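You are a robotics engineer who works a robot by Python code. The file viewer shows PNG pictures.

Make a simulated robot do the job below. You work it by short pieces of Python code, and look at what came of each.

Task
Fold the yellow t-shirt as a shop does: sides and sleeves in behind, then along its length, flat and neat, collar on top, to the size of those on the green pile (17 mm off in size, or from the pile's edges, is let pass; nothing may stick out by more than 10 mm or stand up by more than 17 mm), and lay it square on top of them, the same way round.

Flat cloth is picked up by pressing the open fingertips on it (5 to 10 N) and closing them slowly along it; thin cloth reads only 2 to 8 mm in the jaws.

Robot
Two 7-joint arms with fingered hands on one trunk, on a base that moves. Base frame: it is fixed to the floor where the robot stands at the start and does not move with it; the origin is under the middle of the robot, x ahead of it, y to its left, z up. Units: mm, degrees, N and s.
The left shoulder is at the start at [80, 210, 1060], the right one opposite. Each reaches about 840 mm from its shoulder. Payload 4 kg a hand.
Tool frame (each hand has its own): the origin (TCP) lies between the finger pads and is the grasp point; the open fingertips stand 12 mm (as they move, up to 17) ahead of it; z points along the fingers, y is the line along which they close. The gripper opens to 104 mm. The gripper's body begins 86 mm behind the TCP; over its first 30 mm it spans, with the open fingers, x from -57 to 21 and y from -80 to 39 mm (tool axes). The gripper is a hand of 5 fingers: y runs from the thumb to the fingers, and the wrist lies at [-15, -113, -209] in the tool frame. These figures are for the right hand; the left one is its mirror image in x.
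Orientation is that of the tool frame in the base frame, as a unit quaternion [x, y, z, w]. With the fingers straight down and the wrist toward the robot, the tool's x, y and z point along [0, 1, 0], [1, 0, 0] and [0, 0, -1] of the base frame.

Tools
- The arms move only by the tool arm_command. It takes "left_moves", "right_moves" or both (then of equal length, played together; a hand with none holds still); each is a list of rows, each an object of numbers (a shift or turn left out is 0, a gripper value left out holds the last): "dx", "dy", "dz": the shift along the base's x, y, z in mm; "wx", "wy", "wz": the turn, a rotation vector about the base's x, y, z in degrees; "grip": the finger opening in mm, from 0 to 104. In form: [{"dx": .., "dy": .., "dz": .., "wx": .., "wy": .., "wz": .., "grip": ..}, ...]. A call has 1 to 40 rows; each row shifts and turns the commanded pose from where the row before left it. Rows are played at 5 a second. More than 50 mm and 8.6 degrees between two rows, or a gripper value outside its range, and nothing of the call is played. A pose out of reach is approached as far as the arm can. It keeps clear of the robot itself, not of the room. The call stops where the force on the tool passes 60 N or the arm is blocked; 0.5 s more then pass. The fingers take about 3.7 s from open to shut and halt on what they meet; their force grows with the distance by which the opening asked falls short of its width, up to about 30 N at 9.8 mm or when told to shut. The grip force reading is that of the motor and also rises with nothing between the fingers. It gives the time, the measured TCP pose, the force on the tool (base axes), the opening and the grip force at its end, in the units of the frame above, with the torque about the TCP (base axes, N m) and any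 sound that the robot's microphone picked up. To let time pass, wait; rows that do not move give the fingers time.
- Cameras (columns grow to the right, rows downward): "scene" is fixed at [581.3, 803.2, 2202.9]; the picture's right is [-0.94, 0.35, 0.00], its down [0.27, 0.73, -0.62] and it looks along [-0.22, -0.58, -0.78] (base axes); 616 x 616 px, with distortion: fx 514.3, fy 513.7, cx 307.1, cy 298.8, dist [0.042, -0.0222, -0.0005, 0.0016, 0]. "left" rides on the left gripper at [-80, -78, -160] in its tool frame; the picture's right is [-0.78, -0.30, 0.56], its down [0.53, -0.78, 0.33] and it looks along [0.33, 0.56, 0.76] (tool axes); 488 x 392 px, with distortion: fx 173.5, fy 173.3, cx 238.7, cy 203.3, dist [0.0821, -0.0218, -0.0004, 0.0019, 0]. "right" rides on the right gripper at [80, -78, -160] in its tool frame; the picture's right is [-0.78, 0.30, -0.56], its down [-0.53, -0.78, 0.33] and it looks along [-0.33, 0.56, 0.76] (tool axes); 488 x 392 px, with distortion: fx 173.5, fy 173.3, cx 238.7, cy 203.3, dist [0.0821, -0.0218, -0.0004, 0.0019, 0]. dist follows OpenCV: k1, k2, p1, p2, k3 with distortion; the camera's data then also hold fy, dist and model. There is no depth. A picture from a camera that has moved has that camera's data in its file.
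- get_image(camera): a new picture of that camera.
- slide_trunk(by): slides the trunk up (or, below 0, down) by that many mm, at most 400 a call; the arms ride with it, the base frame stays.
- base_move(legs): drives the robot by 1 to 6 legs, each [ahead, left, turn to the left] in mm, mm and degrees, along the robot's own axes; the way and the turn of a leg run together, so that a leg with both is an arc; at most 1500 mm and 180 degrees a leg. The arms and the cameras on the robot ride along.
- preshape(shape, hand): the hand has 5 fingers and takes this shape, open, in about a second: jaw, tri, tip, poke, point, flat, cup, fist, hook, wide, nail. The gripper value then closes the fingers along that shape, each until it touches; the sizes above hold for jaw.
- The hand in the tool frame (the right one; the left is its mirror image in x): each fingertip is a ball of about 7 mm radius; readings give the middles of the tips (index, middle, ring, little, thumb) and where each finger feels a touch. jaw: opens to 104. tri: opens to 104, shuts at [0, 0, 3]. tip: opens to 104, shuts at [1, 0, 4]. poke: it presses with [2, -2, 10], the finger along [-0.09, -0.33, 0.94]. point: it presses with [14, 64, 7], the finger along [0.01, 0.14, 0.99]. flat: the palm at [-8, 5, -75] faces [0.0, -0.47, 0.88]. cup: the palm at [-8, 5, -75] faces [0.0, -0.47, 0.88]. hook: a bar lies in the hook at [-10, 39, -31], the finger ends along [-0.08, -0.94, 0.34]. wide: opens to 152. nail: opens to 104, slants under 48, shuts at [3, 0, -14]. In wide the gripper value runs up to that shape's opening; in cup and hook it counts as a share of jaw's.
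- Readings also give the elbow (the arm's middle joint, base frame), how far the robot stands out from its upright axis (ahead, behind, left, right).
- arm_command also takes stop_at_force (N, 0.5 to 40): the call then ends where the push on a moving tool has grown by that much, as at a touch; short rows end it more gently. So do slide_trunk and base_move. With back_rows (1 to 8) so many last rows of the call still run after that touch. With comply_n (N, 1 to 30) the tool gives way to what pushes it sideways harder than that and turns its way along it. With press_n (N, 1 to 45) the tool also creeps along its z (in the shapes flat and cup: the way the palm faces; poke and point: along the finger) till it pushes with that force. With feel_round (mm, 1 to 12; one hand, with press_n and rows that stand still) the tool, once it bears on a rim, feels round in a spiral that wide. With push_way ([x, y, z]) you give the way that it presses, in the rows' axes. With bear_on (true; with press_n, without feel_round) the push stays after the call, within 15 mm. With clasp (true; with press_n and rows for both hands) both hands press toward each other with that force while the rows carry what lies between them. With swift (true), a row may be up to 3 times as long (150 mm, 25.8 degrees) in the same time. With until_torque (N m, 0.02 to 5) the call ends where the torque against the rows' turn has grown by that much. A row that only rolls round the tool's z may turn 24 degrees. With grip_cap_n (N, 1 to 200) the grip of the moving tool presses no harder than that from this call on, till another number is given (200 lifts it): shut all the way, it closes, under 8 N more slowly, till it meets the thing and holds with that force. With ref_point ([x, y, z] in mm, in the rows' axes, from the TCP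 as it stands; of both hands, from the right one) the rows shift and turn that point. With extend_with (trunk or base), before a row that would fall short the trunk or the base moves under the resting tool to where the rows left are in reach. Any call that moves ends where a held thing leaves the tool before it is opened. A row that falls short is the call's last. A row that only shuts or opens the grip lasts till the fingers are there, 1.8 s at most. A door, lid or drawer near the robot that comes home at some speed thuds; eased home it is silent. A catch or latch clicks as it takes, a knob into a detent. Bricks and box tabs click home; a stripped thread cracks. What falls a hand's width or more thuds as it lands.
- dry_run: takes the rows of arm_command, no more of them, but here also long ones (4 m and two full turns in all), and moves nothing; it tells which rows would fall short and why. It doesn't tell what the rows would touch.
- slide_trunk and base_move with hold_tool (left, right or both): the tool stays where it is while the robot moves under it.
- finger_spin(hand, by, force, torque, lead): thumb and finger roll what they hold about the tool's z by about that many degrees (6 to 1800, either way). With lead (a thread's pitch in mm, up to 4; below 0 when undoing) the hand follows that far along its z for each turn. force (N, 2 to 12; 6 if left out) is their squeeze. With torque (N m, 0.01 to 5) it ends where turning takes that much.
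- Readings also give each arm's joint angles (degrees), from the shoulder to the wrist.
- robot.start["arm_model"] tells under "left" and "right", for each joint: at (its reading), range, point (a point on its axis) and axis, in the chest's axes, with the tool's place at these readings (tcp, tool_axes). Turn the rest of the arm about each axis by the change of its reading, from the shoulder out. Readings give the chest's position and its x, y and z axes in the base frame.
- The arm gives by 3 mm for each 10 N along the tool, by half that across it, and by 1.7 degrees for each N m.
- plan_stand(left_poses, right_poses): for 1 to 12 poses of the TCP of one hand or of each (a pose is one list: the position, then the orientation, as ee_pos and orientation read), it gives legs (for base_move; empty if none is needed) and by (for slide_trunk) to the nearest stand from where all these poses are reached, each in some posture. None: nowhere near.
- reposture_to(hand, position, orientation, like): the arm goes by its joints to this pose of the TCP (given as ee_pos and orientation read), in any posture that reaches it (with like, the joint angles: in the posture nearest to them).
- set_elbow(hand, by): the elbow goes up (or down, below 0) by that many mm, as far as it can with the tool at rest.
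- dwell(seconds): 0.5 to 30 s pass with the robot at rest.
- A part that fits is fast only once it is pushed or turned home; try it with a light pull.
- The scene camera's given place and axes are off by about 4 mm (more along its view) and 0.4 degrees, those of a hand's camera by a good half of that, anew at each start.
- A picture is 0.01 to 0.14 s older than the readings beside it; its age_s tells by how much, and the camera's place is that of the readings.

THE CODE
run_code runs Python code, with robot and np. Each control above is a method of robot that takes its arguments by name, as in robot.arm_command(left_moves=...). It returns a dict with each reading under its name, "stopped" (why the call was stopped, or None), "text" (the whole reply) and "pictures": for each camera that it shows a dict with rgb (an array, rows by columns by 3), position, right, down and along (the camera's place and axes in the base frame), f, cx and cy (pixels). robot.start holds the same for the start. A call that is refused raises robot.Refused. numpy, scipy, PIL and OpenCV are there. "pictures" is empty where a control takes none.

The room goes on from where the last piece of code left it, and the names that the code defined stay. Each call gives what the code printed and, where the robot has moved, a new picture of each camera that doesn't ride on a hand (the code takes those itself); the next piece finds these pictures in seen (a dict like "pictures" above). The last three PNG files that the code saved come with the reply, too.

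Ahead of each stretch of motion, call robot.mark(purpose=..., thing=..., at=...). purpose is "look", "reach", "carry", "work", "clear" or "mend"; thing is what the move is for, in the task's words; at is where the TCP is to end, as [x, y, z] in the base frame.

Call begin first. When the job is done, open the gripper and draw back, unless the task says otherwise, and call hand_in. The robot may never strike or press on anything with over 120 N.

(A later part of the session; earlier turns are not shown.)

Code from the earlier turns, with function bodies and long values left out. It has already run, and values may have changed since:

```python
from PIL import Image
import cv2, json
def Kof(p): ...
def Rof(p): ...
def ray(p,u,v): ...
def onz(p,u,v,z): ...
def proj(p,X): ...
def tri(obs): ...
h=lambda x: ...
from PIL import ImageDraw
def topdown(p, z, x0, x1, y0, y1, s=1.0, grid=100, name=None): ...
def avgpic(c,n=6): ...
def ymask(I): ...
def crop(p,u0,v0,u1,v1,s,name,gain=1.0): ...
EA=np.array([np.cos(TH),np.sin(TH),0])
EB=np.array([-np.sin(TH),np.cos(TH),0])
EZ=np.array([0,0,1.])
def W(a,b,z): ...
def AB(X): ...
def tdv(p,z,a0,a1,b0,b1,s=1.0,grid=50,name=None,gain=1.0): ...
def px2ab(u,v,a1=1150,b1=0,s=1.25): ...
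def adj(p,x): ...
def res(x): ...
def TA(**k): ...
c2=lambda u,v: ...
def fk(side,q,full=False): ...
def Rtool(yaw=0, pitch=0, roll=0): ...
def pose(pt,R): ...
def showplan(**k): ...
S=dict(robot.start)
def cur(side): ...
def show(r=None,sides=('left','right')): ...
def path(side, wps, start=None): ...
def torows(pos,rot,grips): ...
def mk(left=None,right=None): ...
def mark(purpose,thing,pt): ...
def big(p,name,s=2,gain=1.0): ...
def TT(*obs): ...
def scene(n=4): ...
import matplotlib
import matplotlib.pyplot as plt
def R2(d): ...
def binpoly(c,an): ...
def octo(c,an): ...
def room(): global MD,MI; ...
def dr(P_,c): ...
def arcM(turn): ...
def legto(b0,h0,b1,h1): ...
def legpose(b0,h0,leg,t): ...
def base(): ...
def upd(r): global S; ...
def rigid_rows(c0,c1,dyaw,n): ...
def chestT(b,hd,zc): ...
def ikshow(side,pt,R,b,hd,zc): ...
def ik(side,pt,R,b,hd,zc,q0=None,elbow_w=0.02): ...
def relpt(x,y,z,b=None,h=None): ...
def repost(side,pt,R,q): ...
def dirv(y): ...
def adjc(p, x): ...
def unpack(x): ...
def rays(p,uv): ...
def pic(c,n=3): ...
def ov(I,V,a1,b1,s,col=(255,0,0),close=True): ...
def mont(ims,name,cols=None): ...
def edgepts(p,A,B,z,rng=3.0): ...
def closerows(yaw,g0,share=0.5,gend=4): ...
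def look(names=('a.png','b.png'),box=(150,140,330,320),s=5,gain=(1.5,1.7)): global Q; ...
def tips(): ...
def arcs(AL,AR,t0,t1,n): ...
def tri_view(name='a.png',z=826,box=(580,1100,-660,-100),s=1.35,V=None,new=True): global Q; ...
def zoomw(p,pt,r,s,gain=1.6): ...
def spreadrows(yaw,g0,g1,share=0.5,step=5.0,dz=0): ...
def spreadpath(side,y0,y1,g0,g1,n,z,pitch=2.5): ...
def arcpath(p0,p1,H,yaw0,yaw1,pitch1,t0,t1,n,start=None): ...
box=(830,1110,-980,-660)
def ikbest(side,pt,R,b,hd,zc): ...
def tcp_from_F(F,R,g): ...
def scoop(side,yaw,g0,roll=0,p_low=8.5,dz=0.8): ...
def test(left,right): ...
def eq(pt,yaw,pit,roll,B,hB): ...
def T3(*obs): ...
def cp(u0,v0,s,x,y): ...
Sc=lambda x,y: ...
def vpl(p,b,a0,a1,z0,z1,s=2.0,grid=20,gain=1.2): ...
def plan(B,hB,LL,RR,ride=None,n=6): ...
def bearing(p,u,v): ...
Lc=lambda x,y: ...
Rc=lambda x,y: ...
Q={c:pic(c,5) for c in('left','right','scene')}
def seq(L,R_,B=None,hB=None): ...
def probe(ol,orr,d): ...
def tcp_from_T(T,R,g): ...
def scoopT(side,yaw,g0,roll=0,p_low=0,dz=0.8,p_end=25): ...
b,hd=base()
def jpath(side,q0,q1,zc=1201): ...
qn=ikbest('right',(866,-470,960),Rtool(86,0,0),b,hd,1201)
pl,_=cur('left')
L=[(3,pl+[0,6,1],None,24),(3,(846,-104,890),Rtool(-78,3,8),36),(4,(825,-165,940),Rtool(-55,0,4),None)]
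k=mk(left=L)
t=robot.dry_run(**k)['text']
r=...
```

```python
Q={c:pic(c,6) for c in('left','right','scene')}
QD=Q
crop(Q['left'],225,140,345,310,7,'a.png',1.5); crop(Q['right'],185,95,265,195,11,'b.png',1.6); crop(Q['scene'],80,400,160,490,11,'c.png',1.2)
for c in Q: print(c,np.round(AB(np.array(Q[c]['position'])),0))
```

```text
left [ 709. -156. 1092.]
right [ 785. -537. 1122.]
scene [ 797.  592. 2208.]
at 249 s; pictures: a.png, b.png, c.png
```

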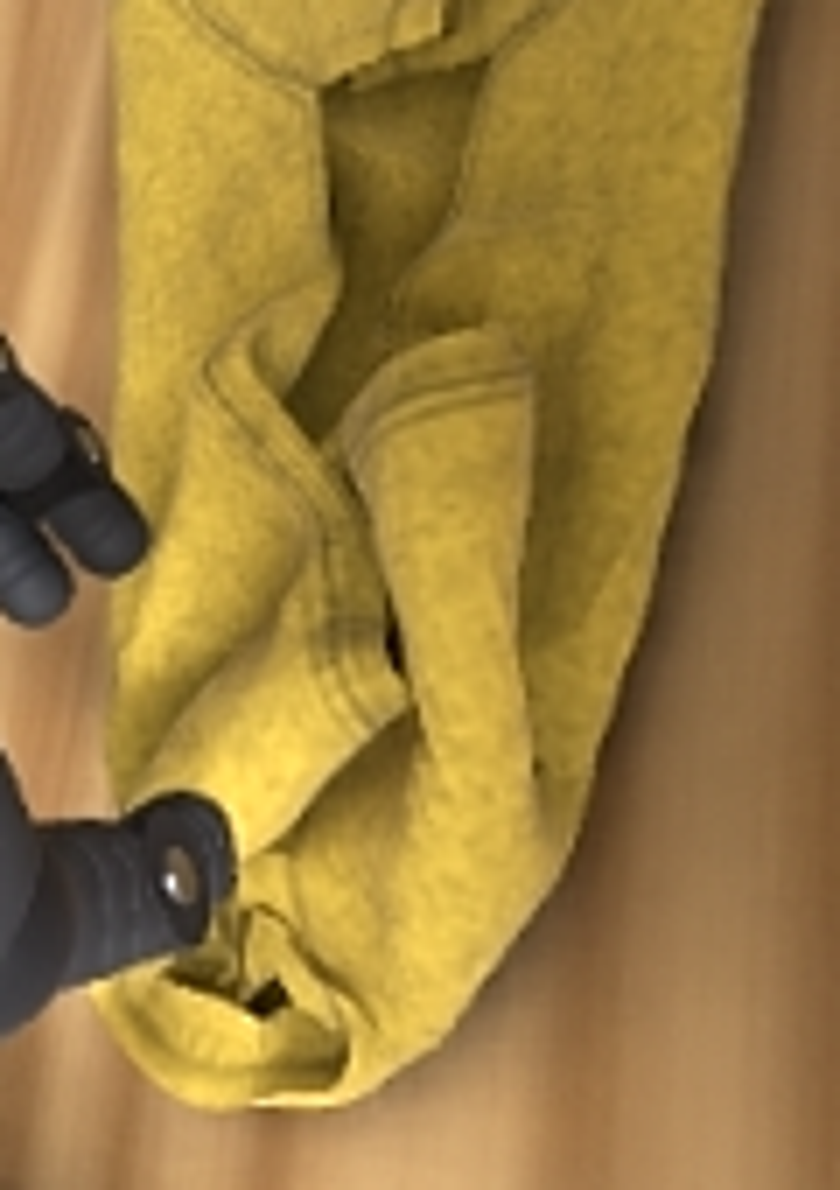

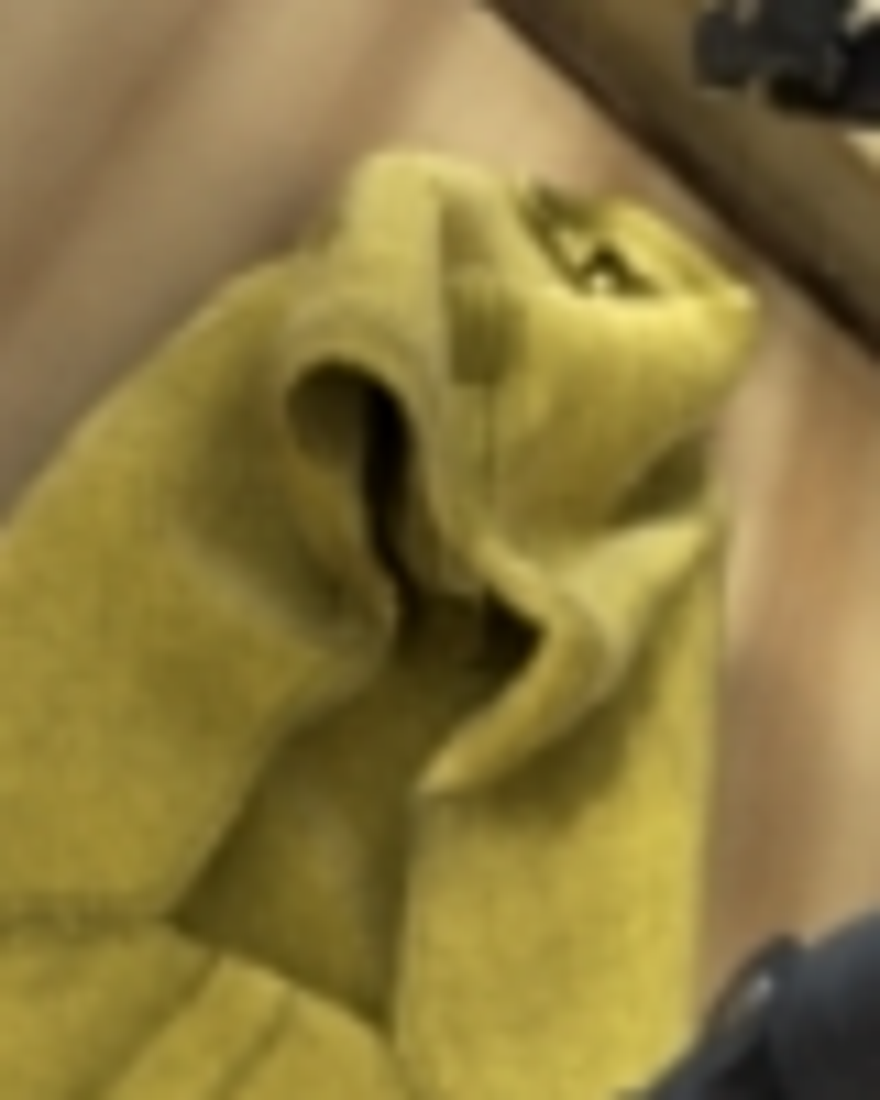

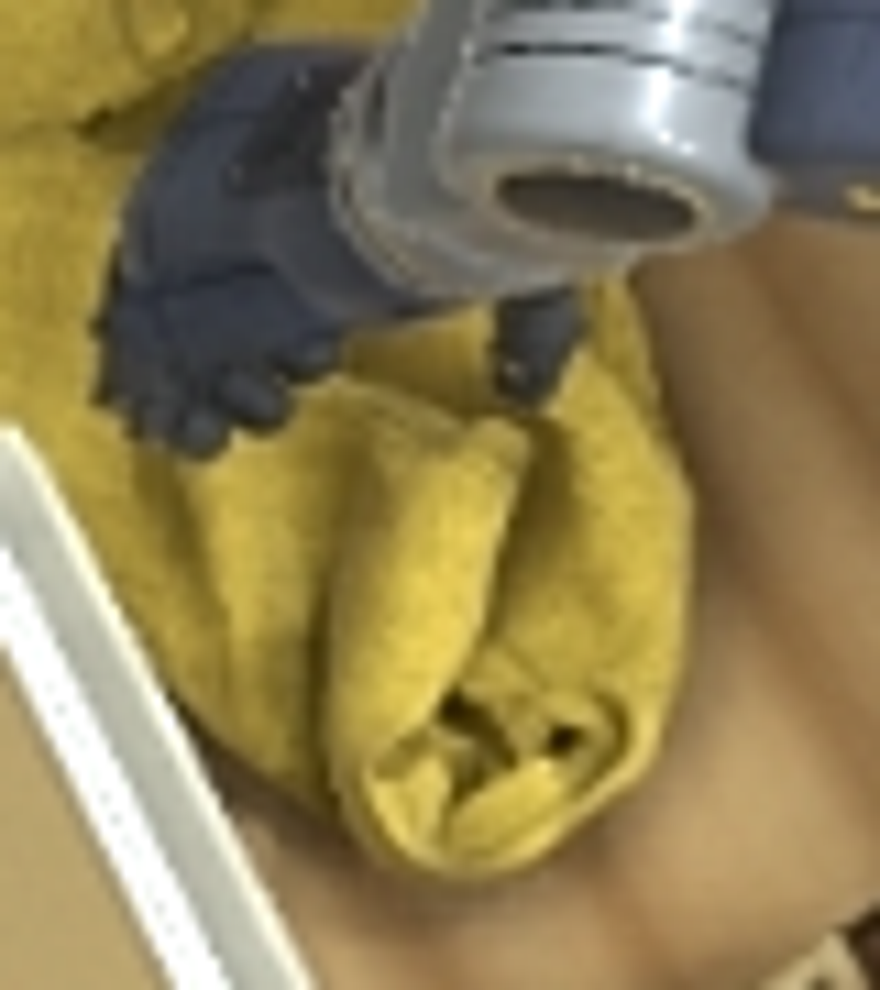

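```python
Rg=Rtool(88,-10,0); pg=tcp_from_F((866,-463,830),Rg,39); print(pg)
mark('mend','collar of the yellow t-shirt (slide the strip back)',pg+[-25,-95,0])
k=mk(right=[(5,pg+[0,0,16],Rg,None)]); r=robot.arm_command(**k); upd(r)
r=robot.arm_command(right_moves=[dict(dz=-3)]*8,stop_at_force=5); show(r,('right',))
d=W(-25,-95,0); prof=np.array([.5,1,1.3,1.4,1.4,1.3,1,.5]); prof/=prof.sum()
rows=[dict(dx=float(d[0]*u),dy=float(d[1]*u)) for u in prof]
r=robot.arm_command(right_moves=rows,press_n=5,bear_on=True); show(r,('right',))
tri_view('a.png',z=835,box=(700,1020,-620,-120),s=1.6)
crop(Q['left'],215,90,345,260,7,'b.png',1.5)
```

```text
[ 865.11851041 -488.24255919  838.21073576]
right_moves 5 max step 26.6 2.1
stopped: stopped in row 8 (right hand): the force on the tool changed by as much as was asked; the commanded pose now lies on the row's line, as far along as the tool got t 252.9
right tcp [ 865.  -488.1  837.6] z_ax [-0.   -0.18 -0.98] y_ax [ 0.03  0.98 -0.18] F [-0.6 -0.5  3.5] open 38.9 gf 0.1 elbow [ 634. -736. 1013.] q [43.4, 52.0, -75.6, 84.1, 72.3, -81.9, -55.7]
base [ 402. -351.] -0.4 chest z 1201.2
stopped: None t 254.9
right tcp [ 839.9 -582.4  837.1] z_ax [-0.   -0.17 -0.98] y_ax [ 0.03  0.98 -0.17] F [1.3 0.3 3.7] open 40.0 gf 0.1 elbow [ 576. -768. 1006.] q [59.7, 50.2, -76.1, 87.0, 74.1, -88.5, -68.0]
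base [ 402. -351.] -0.4 chest z 1201.3
at 255 s; pictures: scene, a.png, b.png
```

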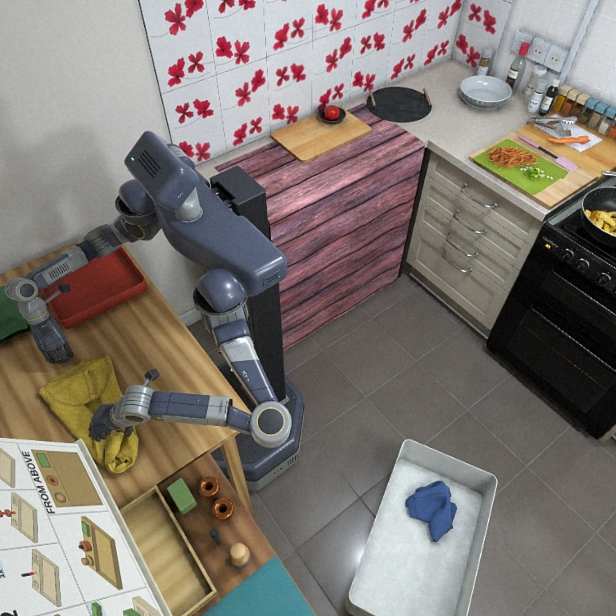

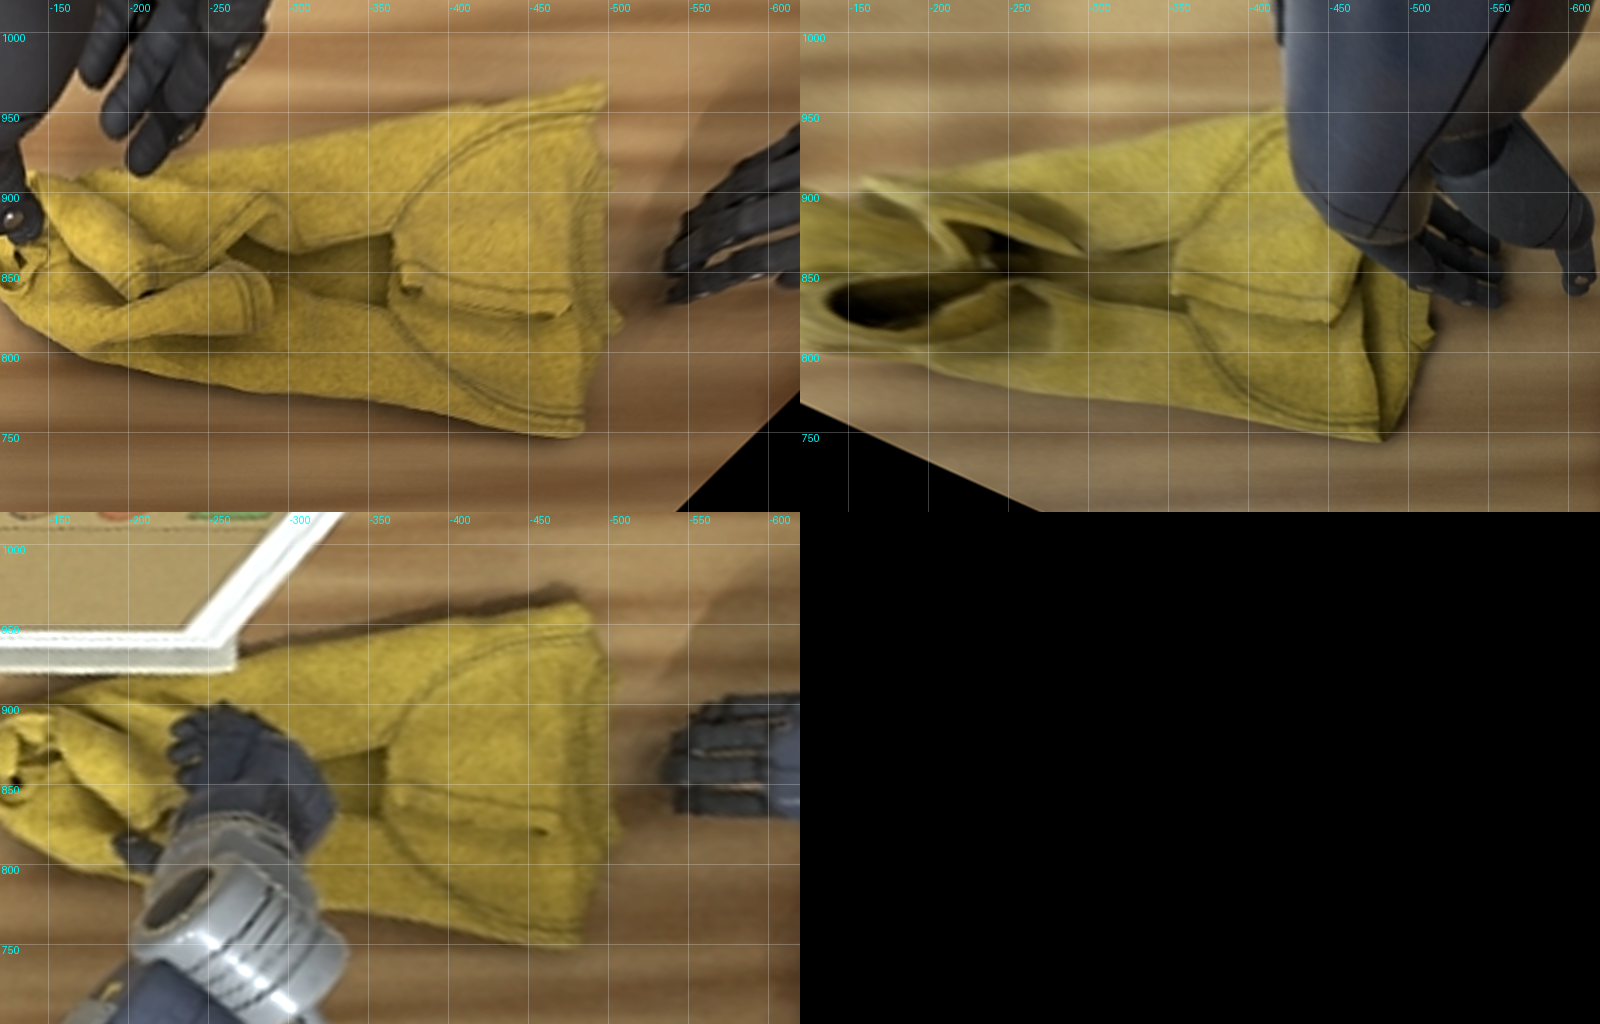

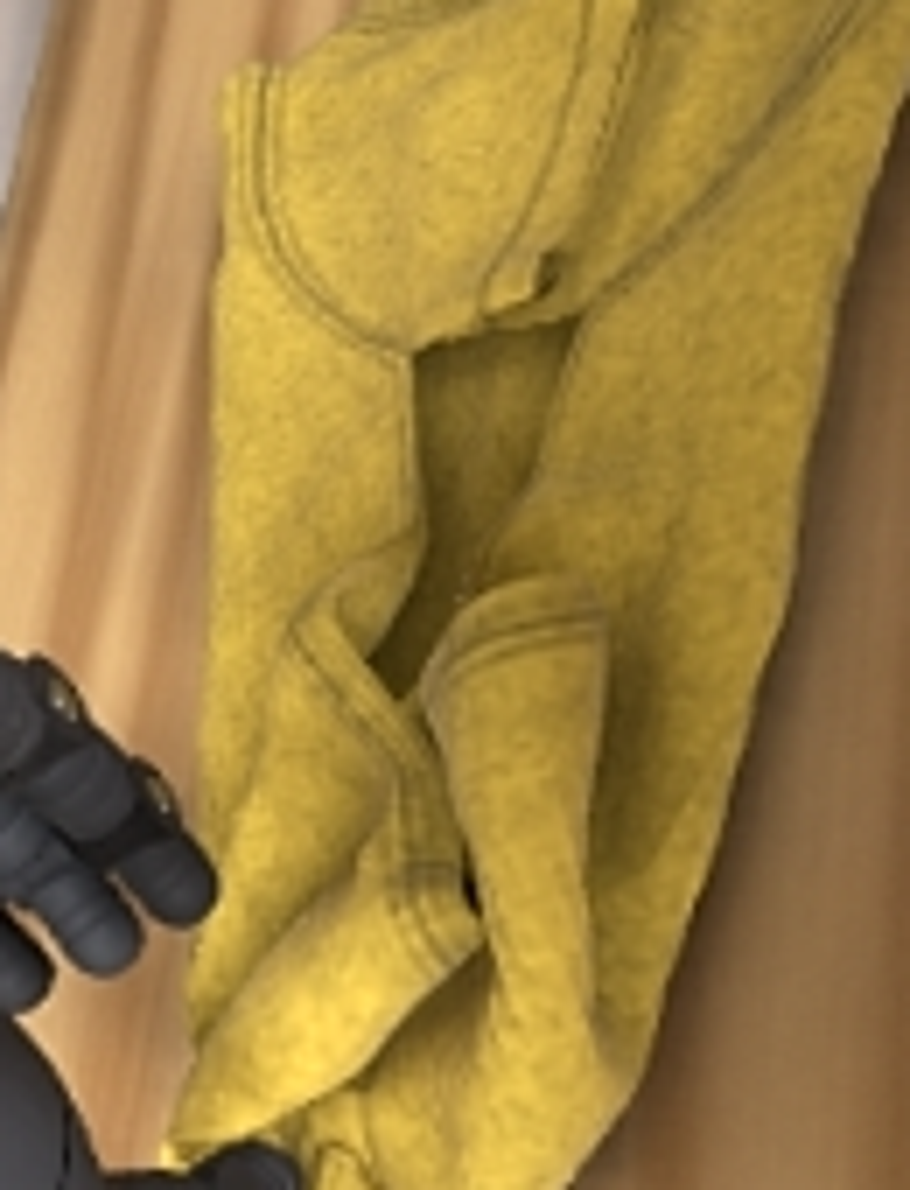

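```python
Lc=lambda x,y:(QD['left'],*cp(225,140,7,x,y)); Rc=lambda x,y:(QD['right'],*cp(185,95,11,x,y))
def epi(pa,ua,va,pb,zs=(825,835,845,855,865,875,885)):
    out=[]
    for z in zs:
        X=onz(pa,ua,va,z); out.append((z,AB(X)[:2].round(),proj(pb,X[None])[0]))
    return out
I=Image.open('a.png')
crop(QD['right'],185,95,265,195,11,'a.png',1.6); I=Image.open('a.png').convert('RGB'); d=ImageDraw.Draw(I)
for name,(x,y),col in (('ftip',(335,275),'red'),('farch',(215,345),'blue'),('fmid',(340,480),'cyan'),('fend',(405,695),'white'),('narch',(470,330),'magenta'),('nout',(532,370),'orange'),('ntip',(395,295),'lime')):
    e=epi(*Lc(x,y),QD['right']); print(name,[(z,tuple(p)) for z,p,_ in e[::2]])
    for z,p,uv in e:
        X,Y=(uv[0]+.5-185)*11,(uv[1]+.5-95)*11; d.ellipse([X-3,Y-3,X+3,Y+3],fill=col); 
        if z in(825,885): d.text((X+5,Y-5),f'{name}{z}',fill=col)
I.save('a.png')
crop(Q['right'],150,120,290,260,7,'b.png',1.6)
```

```text
ftip [(825, (np.float64(870.0), np.float64(-287.0))), (845, (np.float64(858.0), np.float64(-277.0))), (865, (np.float64(846.0), np.float64(-267.0))), (885, (np.float64(834.0), np.float64(-258.0)))]
farch [(825, (np.float64(905.0), np.float64(-269.0))), (845, (np.float64(891.0), np.float64(-261.0))), (865, (np.float64(876.0), np.float64(-252.0))), (885, (np.float64(861.0), np.float64(-244.0)))]
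fmid [(825, (np.float64(860.0), np.float64(-230.0))), (845, (np.float64(849.0), np.float64(-224.0))), (865, (np.float64(837.0), np.float64(-219.0))), (885, (np.float64(826.0), np.float64(-213.0)))]
fend [(825, (np.float64(836.0), np.float64(-178.0))), (845, (np.float64(826.0), np.float64(-177.0))), (865, (np.float64(817.0), np.float64(-175.0))), (885, (np.float64(807.0), np.float64(-173.0)))]
narch [(825, (np.float64(830.0), np.float64(-268.0))), (845, (np.float64(821.0), np.float64(-260.0))), (865, (np.float64(812.0), np.float64(-251.0))), (885, (np.float64(803.0), np.float64(-243.0)))]
nout [(825, (np.float64(814.0), np.float64(-257.0))), (845, (np.float64(807.0), np.float64(-249.0))), (865, (np.float64(799.0), np.float64(-242.0))), (885, (np.float64(791.0), np.float64(-234.0)))]
ntip [(825, (np.float64(852.0), np.float64(-279.0))), (845, (np.float64(841.0), np.float64(-270.0))), (865, (np.float64(830.0), np.float64(-261.0))), (885, (np.float64(820.0), np.float64(-252.0)))]
at 255 s; pictures: a.png, b.png
```

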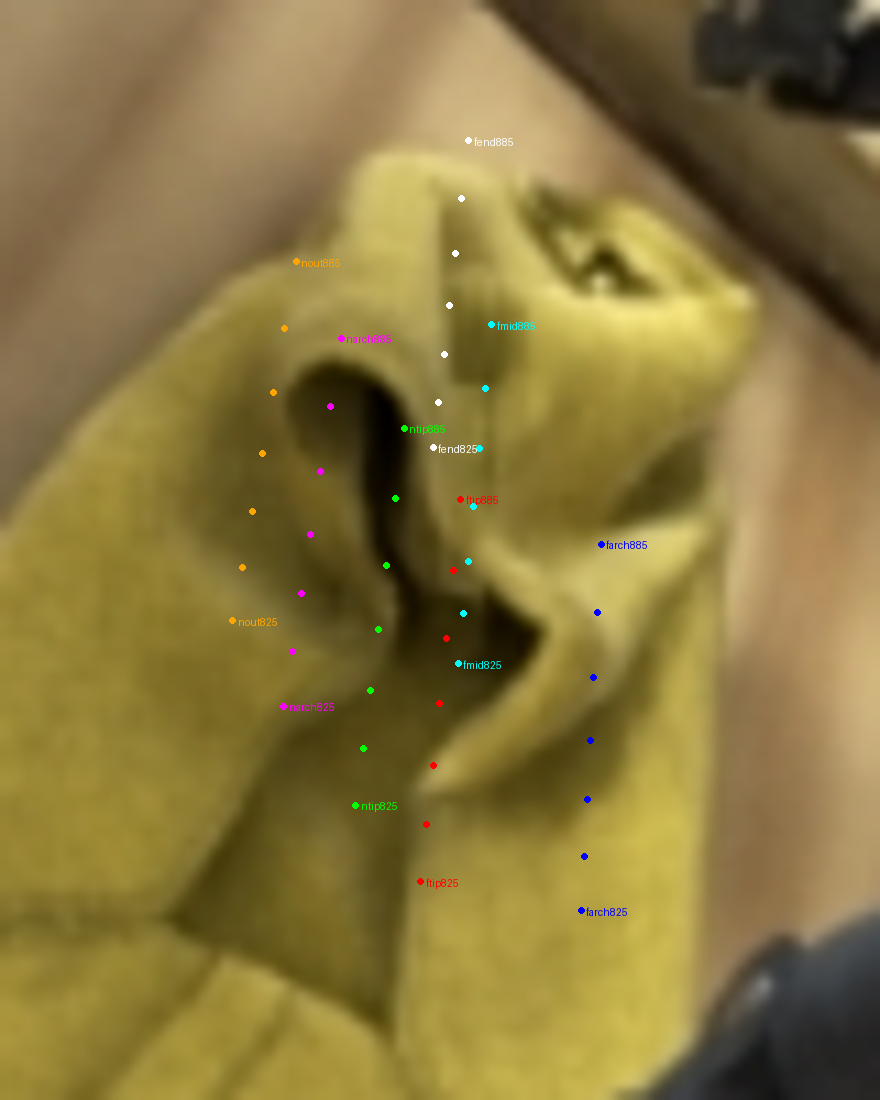

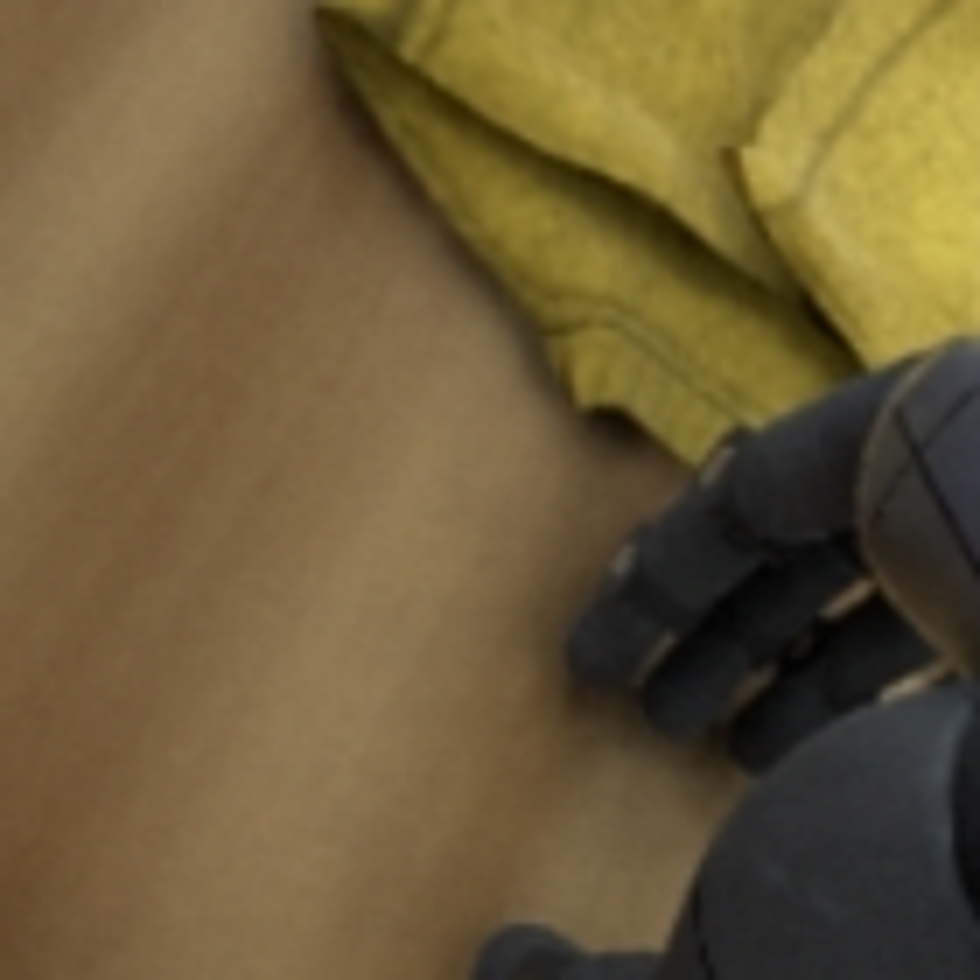

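```python
mark('mend','hem corners of the yellow t-shirt',(832,-188,905))
L=[(3,(828,-170,940),Rtool(-54,0,3),40),(9,(832,-188,908),Rtool(-50,0,0),None)]
R_=[(3,(832,-560,890),Rtool(82,-7,0),40),(9,(735,-320,930),Rtool(30,0,0),None)]
k=mk(left=L,right=R_); t=robot.dry_run(**k)['text']; print(t[:300])
if t.startswith('every'):
    r=robot.arm_command(**k); show(r)
    Q={c:pic(c,5) for c in('left','right','scene')}
    for c in Q: print(c,np.round(AB(np.array(Q[c]['position'])),0))
    crop(Q['left'],190,120,360,330,5,'a.png',1.5); big(Q['right'],'b.png',3,1.4)
```

```text
left_moves 12 max step 6.4 0.6
right_moves 12 max step 42.8 5.8
every row is in reach
left fingertips at the last pose, as now bent (base frame): [[868.0, 53.0, 904.0], [877.0, 68.0, 904.0], [887.0, 81.0, 908.0], [897.0, 93.0, 920.0], [828.0, 86.0, 905.0]]
right fingertips at the last pose, as now bent (base frame): [[811.0, -60.0, 925.0], [824.0, -70.0, 925.0],
stopped: None t 258.0
left tcp [ 831.5 -188.8  908.4] z_ax [-0.    0.01 -1.  ] y_ax [ 0.64 -0.77 -0.01] F [ 0.7 -0.7 -0.1] open 37.8 gf 0.0 elbow [ 568.  129. 1101.] q [68.6, 70.2, -95.9, 111.9, 73.7, -55.6, -7.4]
right tcp [ 734.4 -320.8  928.8] z_ax [-0.01 -0.   -1.  ] y_ax [ 0.87  0.5  -0.01] F [-0.1 -0.8  1. ] open 39.6 gf 0.0 elbow [ 644. -631.  960.] q [16.5, 37.4, -77.3, 124.4, 14.9, -100.3, 45.2]
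base [ 402. -351.] -0.4 chest z 1200.9
left [ 724. -185. 1067.]
right [ 634. -290. 1091.]
scene [ 797.  592. 2208.]
at 258 s; pictures: scene, a.png, b.png
```

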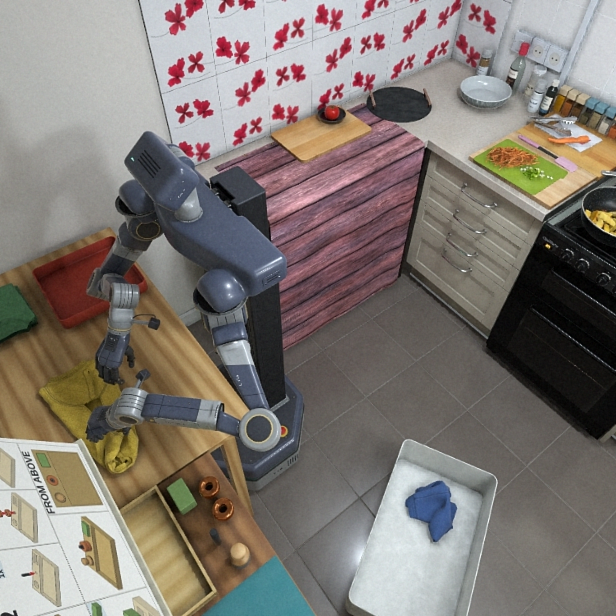

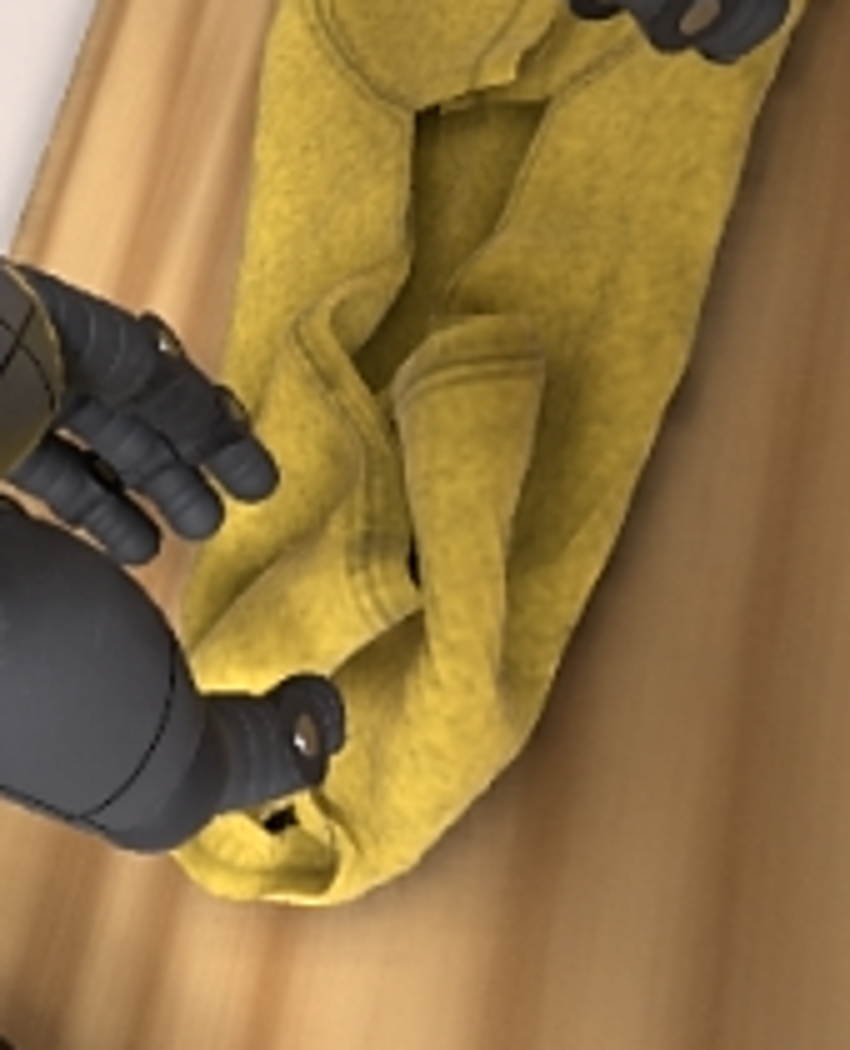

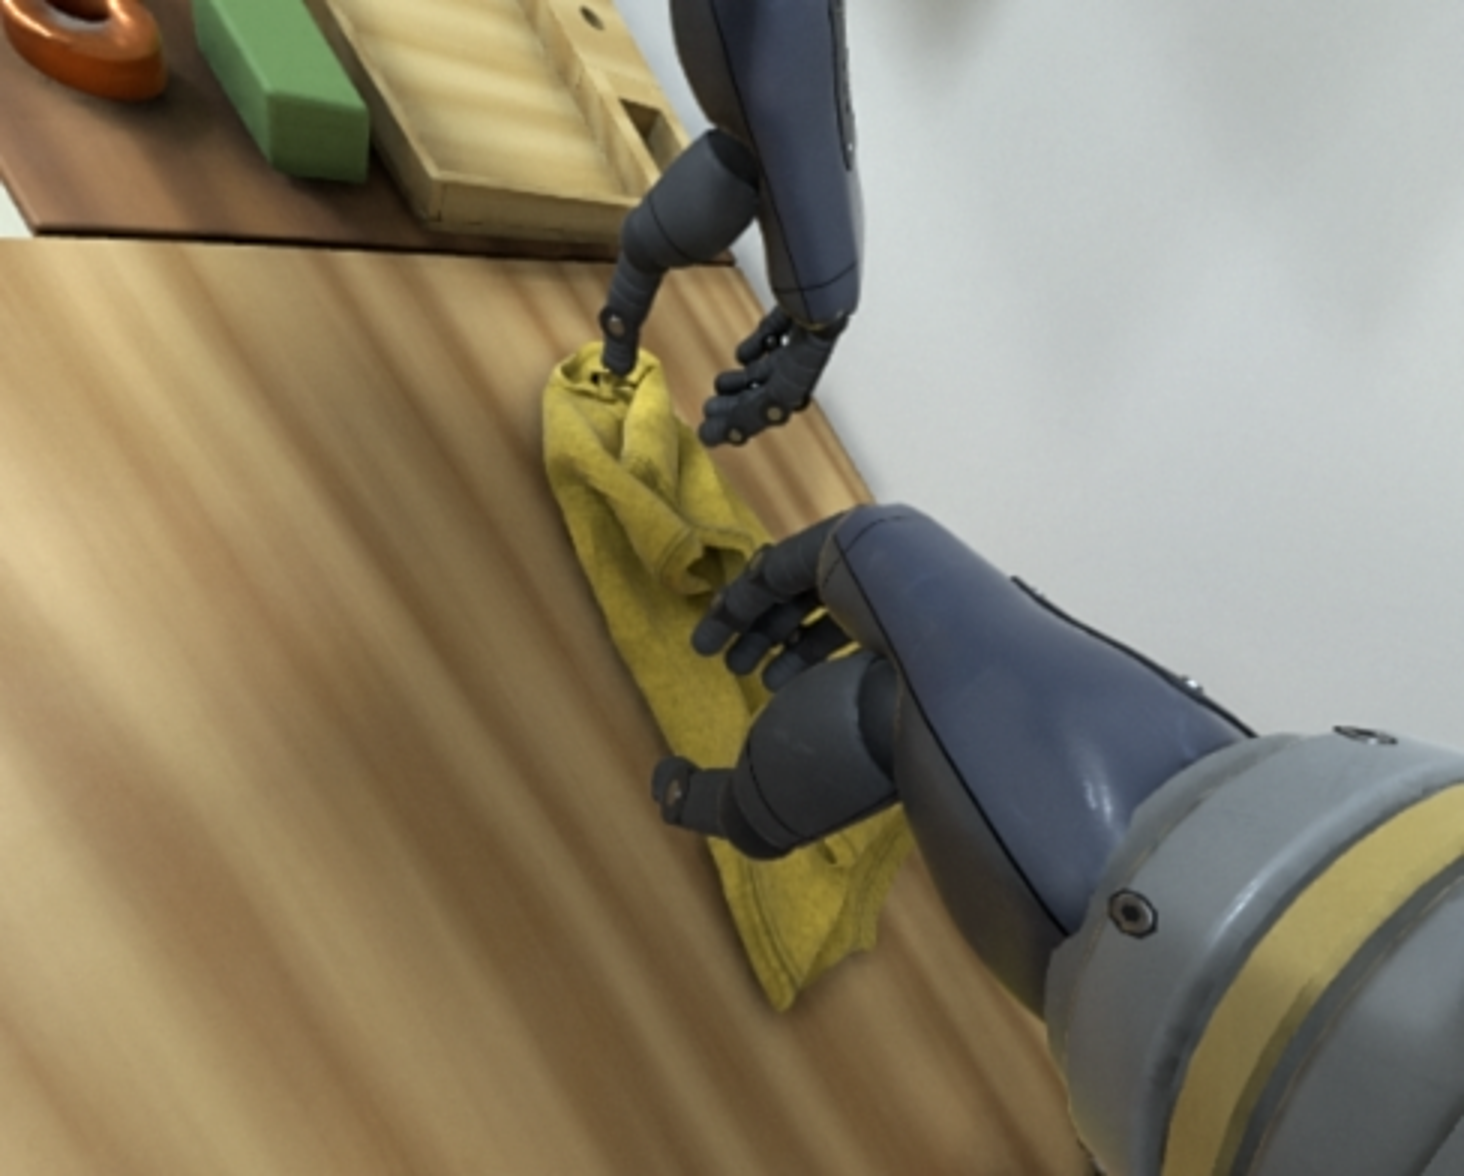

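```python
import matplotlib; matplotlib.use('Agg')
import matplotlib.pyplot as plt
from scipy.ndimage import gaussian_filter, uniform_filter
def warp(p,z,a0,a1,b0,b1,s):
    xs=a1-(np.arange(int((a1-a0)*s))+.5)/s; ys=b1-(np.arange(int((b1-b0)*s))+.5)/s
    Y,X=np.meshgrid(ys,xs); Pw=X.reshape(-1,1)*EA+Y.reshape(-1,1)*EB+z*EZ
    uv=proj(p,Pw).astype(np.float32); g=p['rgb'].astype(np.float32); g=g[...,0]*.5+g[...,1]*.5
    return cv2.remap(g,uv[:,0].reshape(X.shape),uv[:,1].reshape(X.shape),cv2.INTER_CUBIC)
def hmap(ps,box,zs,s=1.0,sig=(1.0,6),win=6,sm=2):
    C=[]
    for z in zs:
        F=[]
        for p in ps:
            g=np.log(np.maximum(warp(p,z,*box,s),0)+8); f=gaussian_filter(g,sig[0]*s)-gaussian_filter(g,sig[1]*s); F.append(f)
        c=0;n=0
        for i in range(len(F)):
            for j in range(i):
                c=c+gaussian_filter(F[i]*F[j],win*s)/np.sqrt((gaussian_filter(F[i]**2,win*s)+1e-5)*(gaussian_filter(F[j]**2,win*s)+1e-5)); n+=1
        C.append(c/n)
    C=gaussian_filter(np.array(C),(0.7,sm*s,sm*s)); return np.array(zs)[C.argmax(0)],C.max(0)
def hshow(p,H,Cf,box,name,vmin,vmax,thr=0.35,zimg=None,pts=()):
    a0,a1,b0,b1=box; fig,ax=plt.subplots(1,2,figsize=(16,16*(a1-a0)/(b1-b0)/2+0.6))
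    xs=np.linspace(a1,a0,H.shape[0]); ys=np.linspace(b1,b0,H.shape[1]); Y,X=np.meshgrid(ys,xs)
    Z=np.where(Cf>thr,H,zimg if zimg else np.median(H)); Z=gaussian_filter(Z.astype(float),2)
    uv=proj(p,X.reshape(-1,1)*EA+Y.reshape(-1,1)*EB+Z.reshape(-1,1)*EZ).astype(np.float32)
    im=cv2.remap(p['rgb'],uv[:,0].reshape(X.shape),uv[:,1].reshape(X.shape),cv2.INTER_CUBIC)
    ax[0].imshow(np.clip(im*1.4,0,255).astype(np.uint8),extent=(b1,b0,a0,a1)); m=ax[1].imshow(np.where(Cf>thr,H,np.nan),extent=(b1,b0,a0,a1),cmap='turbo',vmin=vmin,vmax=vmax); plt.colorbar(m,ax=ax[1],fraction=.03)
    for x in ax:
        x.grid(alpha=.3)
        for q in pts: x.plot(q[1],q[0],'r+')
    plt.tight_layout(); plt.savefig(name,dpi=100); plt.close()
box=(770,920,-320,-100)
H,Cf=hmap([Q['left'],Q['right']],box,np.arange(822,892,2),s=1.5,win=4,sm=1)
hshow(Q['left'],H,Cf,box,'a.png',822,890,thr=0.4,zimg=855)
crop(Q['right'],170,105,270,215,9,'b.png',1.6)
```

```text
Traceback (most recent call last):
  File "code125", line 1, in <module>
    import matplotlib; matplotlib.use('Agg')
    ^^^^^^^^^^^^^^^^^
ModuleNotFoundError: No module named 'matplotlib'
at 258 s; pictures: none, as the robot has not moved
```

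```python
from scipy.ndimage import gaussian_filter, uniform_filter
def warp(p,z,a0,a1,b0,b1,s):
    xs=a1-(np.arange(int((a1-a0)*s))+.5)/s; ys=b1-(np.arange(int((b1-b0)*s))+.5)/s
    Y,X=np.meshgrid(ys,xs); Pw=X.reshape(-1,1)*EA+Y.reshape(-1,1)*EB+z*EZ
    uv=proj(p,Pw).astype(np.float32); g=p['rgb'].astype(np.float32); g=g[...,0]*.5+g[...,1]*.5
    return cv2.remap(g,uv[:,0].reshape(X.shape),uv[:,1].reshape(X.shape),cv2.INTER_CUBIC)
def hmap(ps,box,zs,s=1.0,sig=(1.0,6),win=6,sm=2):
    C=[]
    for z in zs:
        F=[]
        for p in ps:
            g=np.log(np.maximum(warp(p,z,*box,s),0)+8); f=gaussian_filter(g,sig[0]*s)-gaussian_filter(g,sig[1]*s); F.append(f)
        c=0;n=0
        for i in range(len(F)):
            for j in range(i):
                c=c+gaussian_filter(F[i]*F[j],win*s)/np.sqrt((gaussian_filter(F[i]**2,win*s)+1e-5)*(gaussian_filter(F[j]**2,win*s)+1e-5)); n+=1
        C.append(c/n)
    C=gaussian_filter(np.array(C),(0.7,sm*s,sm*s)); return np.array(zs)[C.argmax(0)],C.max(0)
def hshow(p,H,Cf,box,name,vmin,vmax,thr=0.35,zimg=None,S_=3.6,step=15,gain=1.4):
    a0,a1,b0,b1=box; sz=(int((b1-b0)*S_),int((a1-a0)*S_))
    Z=np.where(Cf>thr,H,zimg if zimg else np.median(H)); Z=cv2.resize(gaussian_filter(Z.astype(np.float32),2),sz)
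    Y,X=np.meshgrid(b1-(np.arange(sz[0])+.5)/S_,a1-(np.arange(sz[1])+.5)/S_)
    uv=proj(p,X.reshape(-1,1)*EA+Y.reshape(-1,1)*EB+Z.reshape(-1,1)*EZ).astype(np.float32)
    im=cv2.remap(p['rgb'],uv[:,0].reshape(X.shape),uv[:,1].reshape(X.shape),cv2.INTER_CUBIC)
    I1=Image.fromarray(np.clip(im*float(gain),0,255).astype(np.uint8))
    col=cv2.applyColorMap(np.clip((H-vmin)/(vmax-vmin)*255,0,255).astype(np.uint8),cv2.COLORMAP_TURBO)[...,::-1].copy(); col[Cf<=thr]=60
    I2=Image.fromarray(cv2.resize(col,sz,interpolation=cv2.INTER_NEAREST)); s=H.shape[0]/(a1-a0)
    for I in(I1,I2):
        d=ImageDraw.Draw(I,'RGBA')
        for x in range(int(np.ceil(a0/20)*20),int(a1)+1,20): d.line([(0,(a1-x)*S_),(I.width,(a1-x)*S_)],fill=(255,255,255,50)); d.text((2,(a1-x)*S_),str(x),fill=(0,255,255,255))
        for y in range(int(np.ceil(b0/20)*20),int(b1)+1,20): d.line([((b1-y)*S_,0),((b1-y)*S_,I.height)],fill=(255,255,255,50)); d.text(((b1-y)*S_+2,2),str(y),fill=(0,255,255,255))
    d=ImageDraw.Draw(I2)
    for x in np.arange(a0+step/2,a1,step):
        for y in np.arange(b0+step/2,b1,step):
            i,j=min(int((a1-x)*s),H.shape[0]-1),min(int((b1-y)*s),H.shape[1]-1)
            if Cf[i,j]>thr: d.text(((b1-y)*S_-8,(a1-x)*S_-5),str(int(H[i,j])),fill=(0,0,0))
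    mont([I1,I2],name,2)
box=(770,920,-320,-100)
H,Cf=hmap([Q['left'],Q['right']],box,np.arange(822,892,2),s=1.5,win=4,sm=1)
hshow(Q['left'],H,Cf,box,'a.png',822,890,thr=0.4,zimg=855,step=10)
crop(Q['right'],170,105,270,215,9,'b.png',1.6)
```

```text
at 258 s; pictures: a.png, b.png
```

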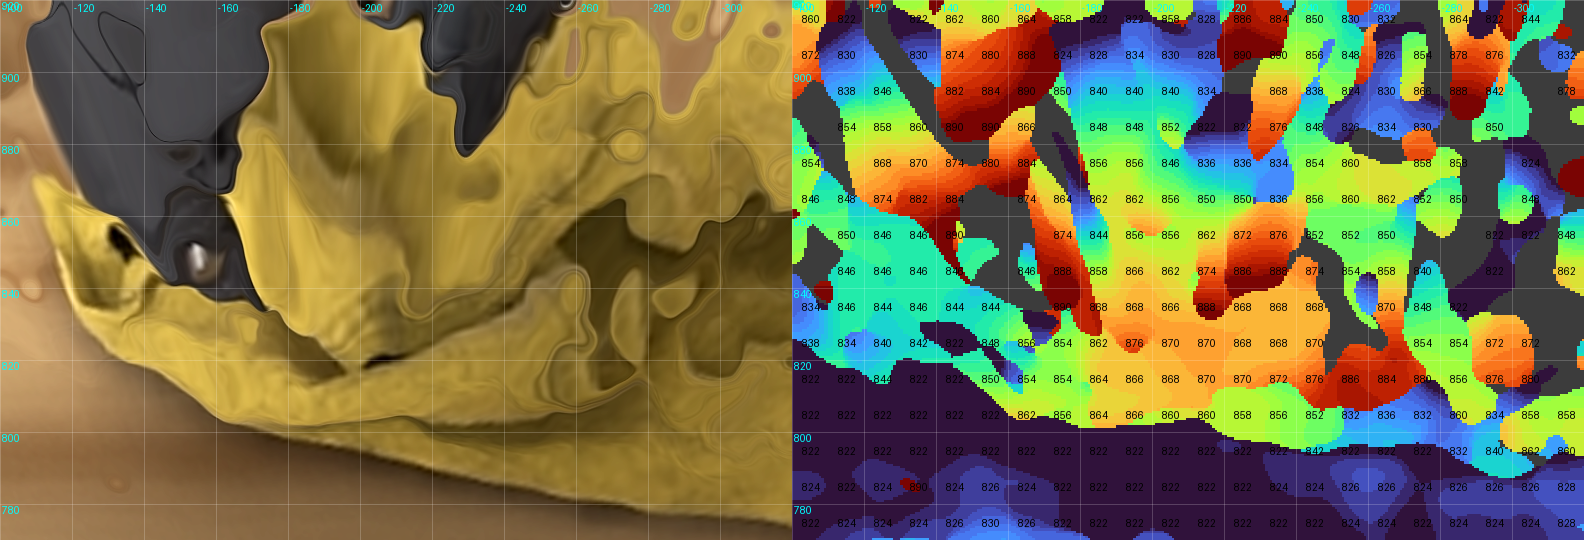

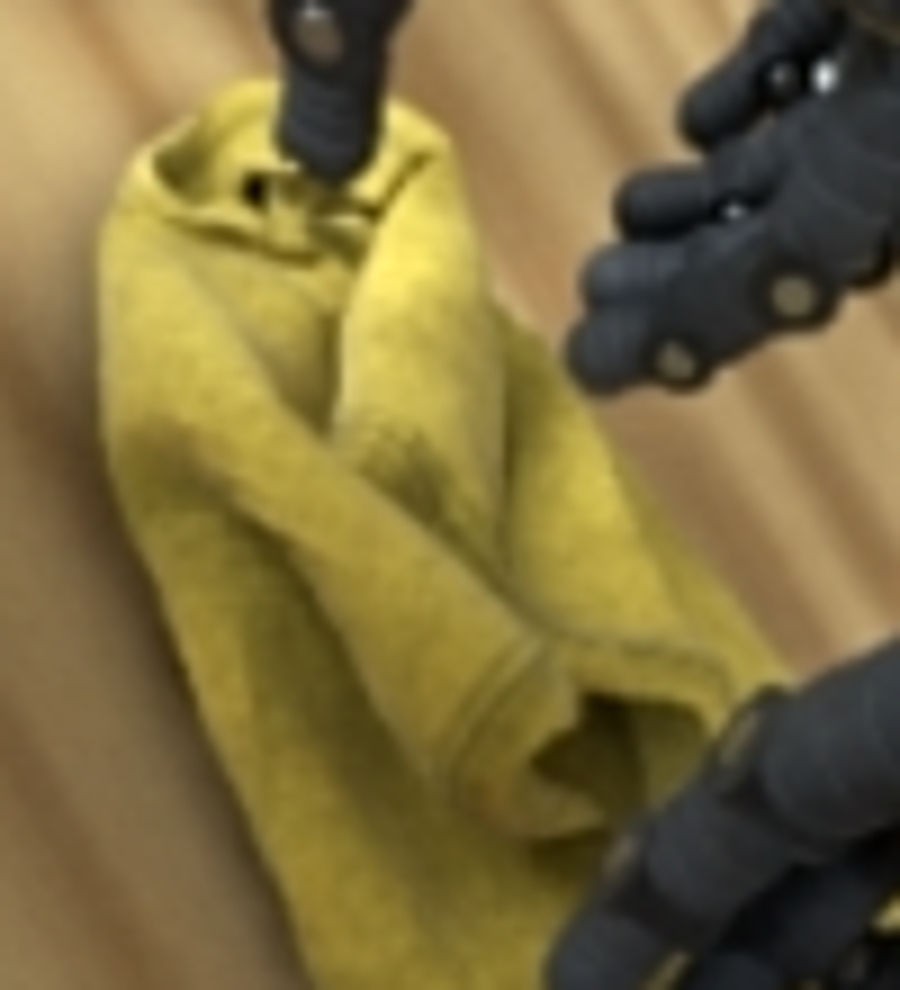

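```python
Rg=Rtool(-54,0,0)
mark('mend','far hem corner of the yellow t-shirt',(836,-190,862))
L=[(4,(836,-190,861),Rg,36),(1,None,None,None),(2,None,None,18),(4,None,None,0)]
r=robot.arm_command(**mk(left=L),grip_cap_n=14); show(r,('left',)); tips()
r=robot.arm_command(**mk(left=[(4,(868,-172,900),Rtool(-46,0,0),None)])); show(r,('left',))
Q={c:pic(c,4) for c in('left','right','scene')}
crop(Q['left'],190,120,400,340,4,'a.png',1.5); crop(Q['right'],160,80,300,240,6,'b.png',1.6)
```

```text
left_moves 11 max step 19.5 0.9
stopped: stopped in row 6 (left hand): the held thing left the tool; the commanded pose is now the measured one t 260.3
left tcp [ 836.6 -189.1  860.9] z_ax [ 0.   -0.01 -1.  ] y_ax [ 0.59 -0.8   0.01] F [ 0.3  0.1 -0.2] open 17.6 gf 0.1 elbow [ 563.  121. 1081.] q [68.9, 65.4, -101.9, 106.0, 73.0, -49.8, -16.6]
base [ 402. -351.] -0.4 chest z 1201.8
left [[-5.7, 14.1, 3.0], [11.5, 14.4, 2.5], [26.7, 14.7, 0.3], [41.5, 15.5, -11.7], [-0.3, -11.2, 0.6]] None
right [[6.6, 25.6, 4.6], [-11.2, 27.7, 3.8], [-26.5, 28.1, 0.1], [-42.5, 29.2, -11.9], [-0.2, -28.0, 2.9]] None
left_moves 4 max step 15.7 1.9
stopped: None t 261.5
left tcp [ 868.  -171.9  899.8] z_ax [ 0. -0. -1.] y_ax [ 0.69 -0.72  0.  ] F [-0.2 -2.  -0.4] open 16.2 gf 0.0 elbow [ 578.  124. 1098.] q [66.3, 69.4, -94.6, 104.5, 74.1, -54.1, -8.5]
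base [ 402. -351.] -0.4 chest z 1201.8
at 262 s; pictures: scene, a.png, b.png
```

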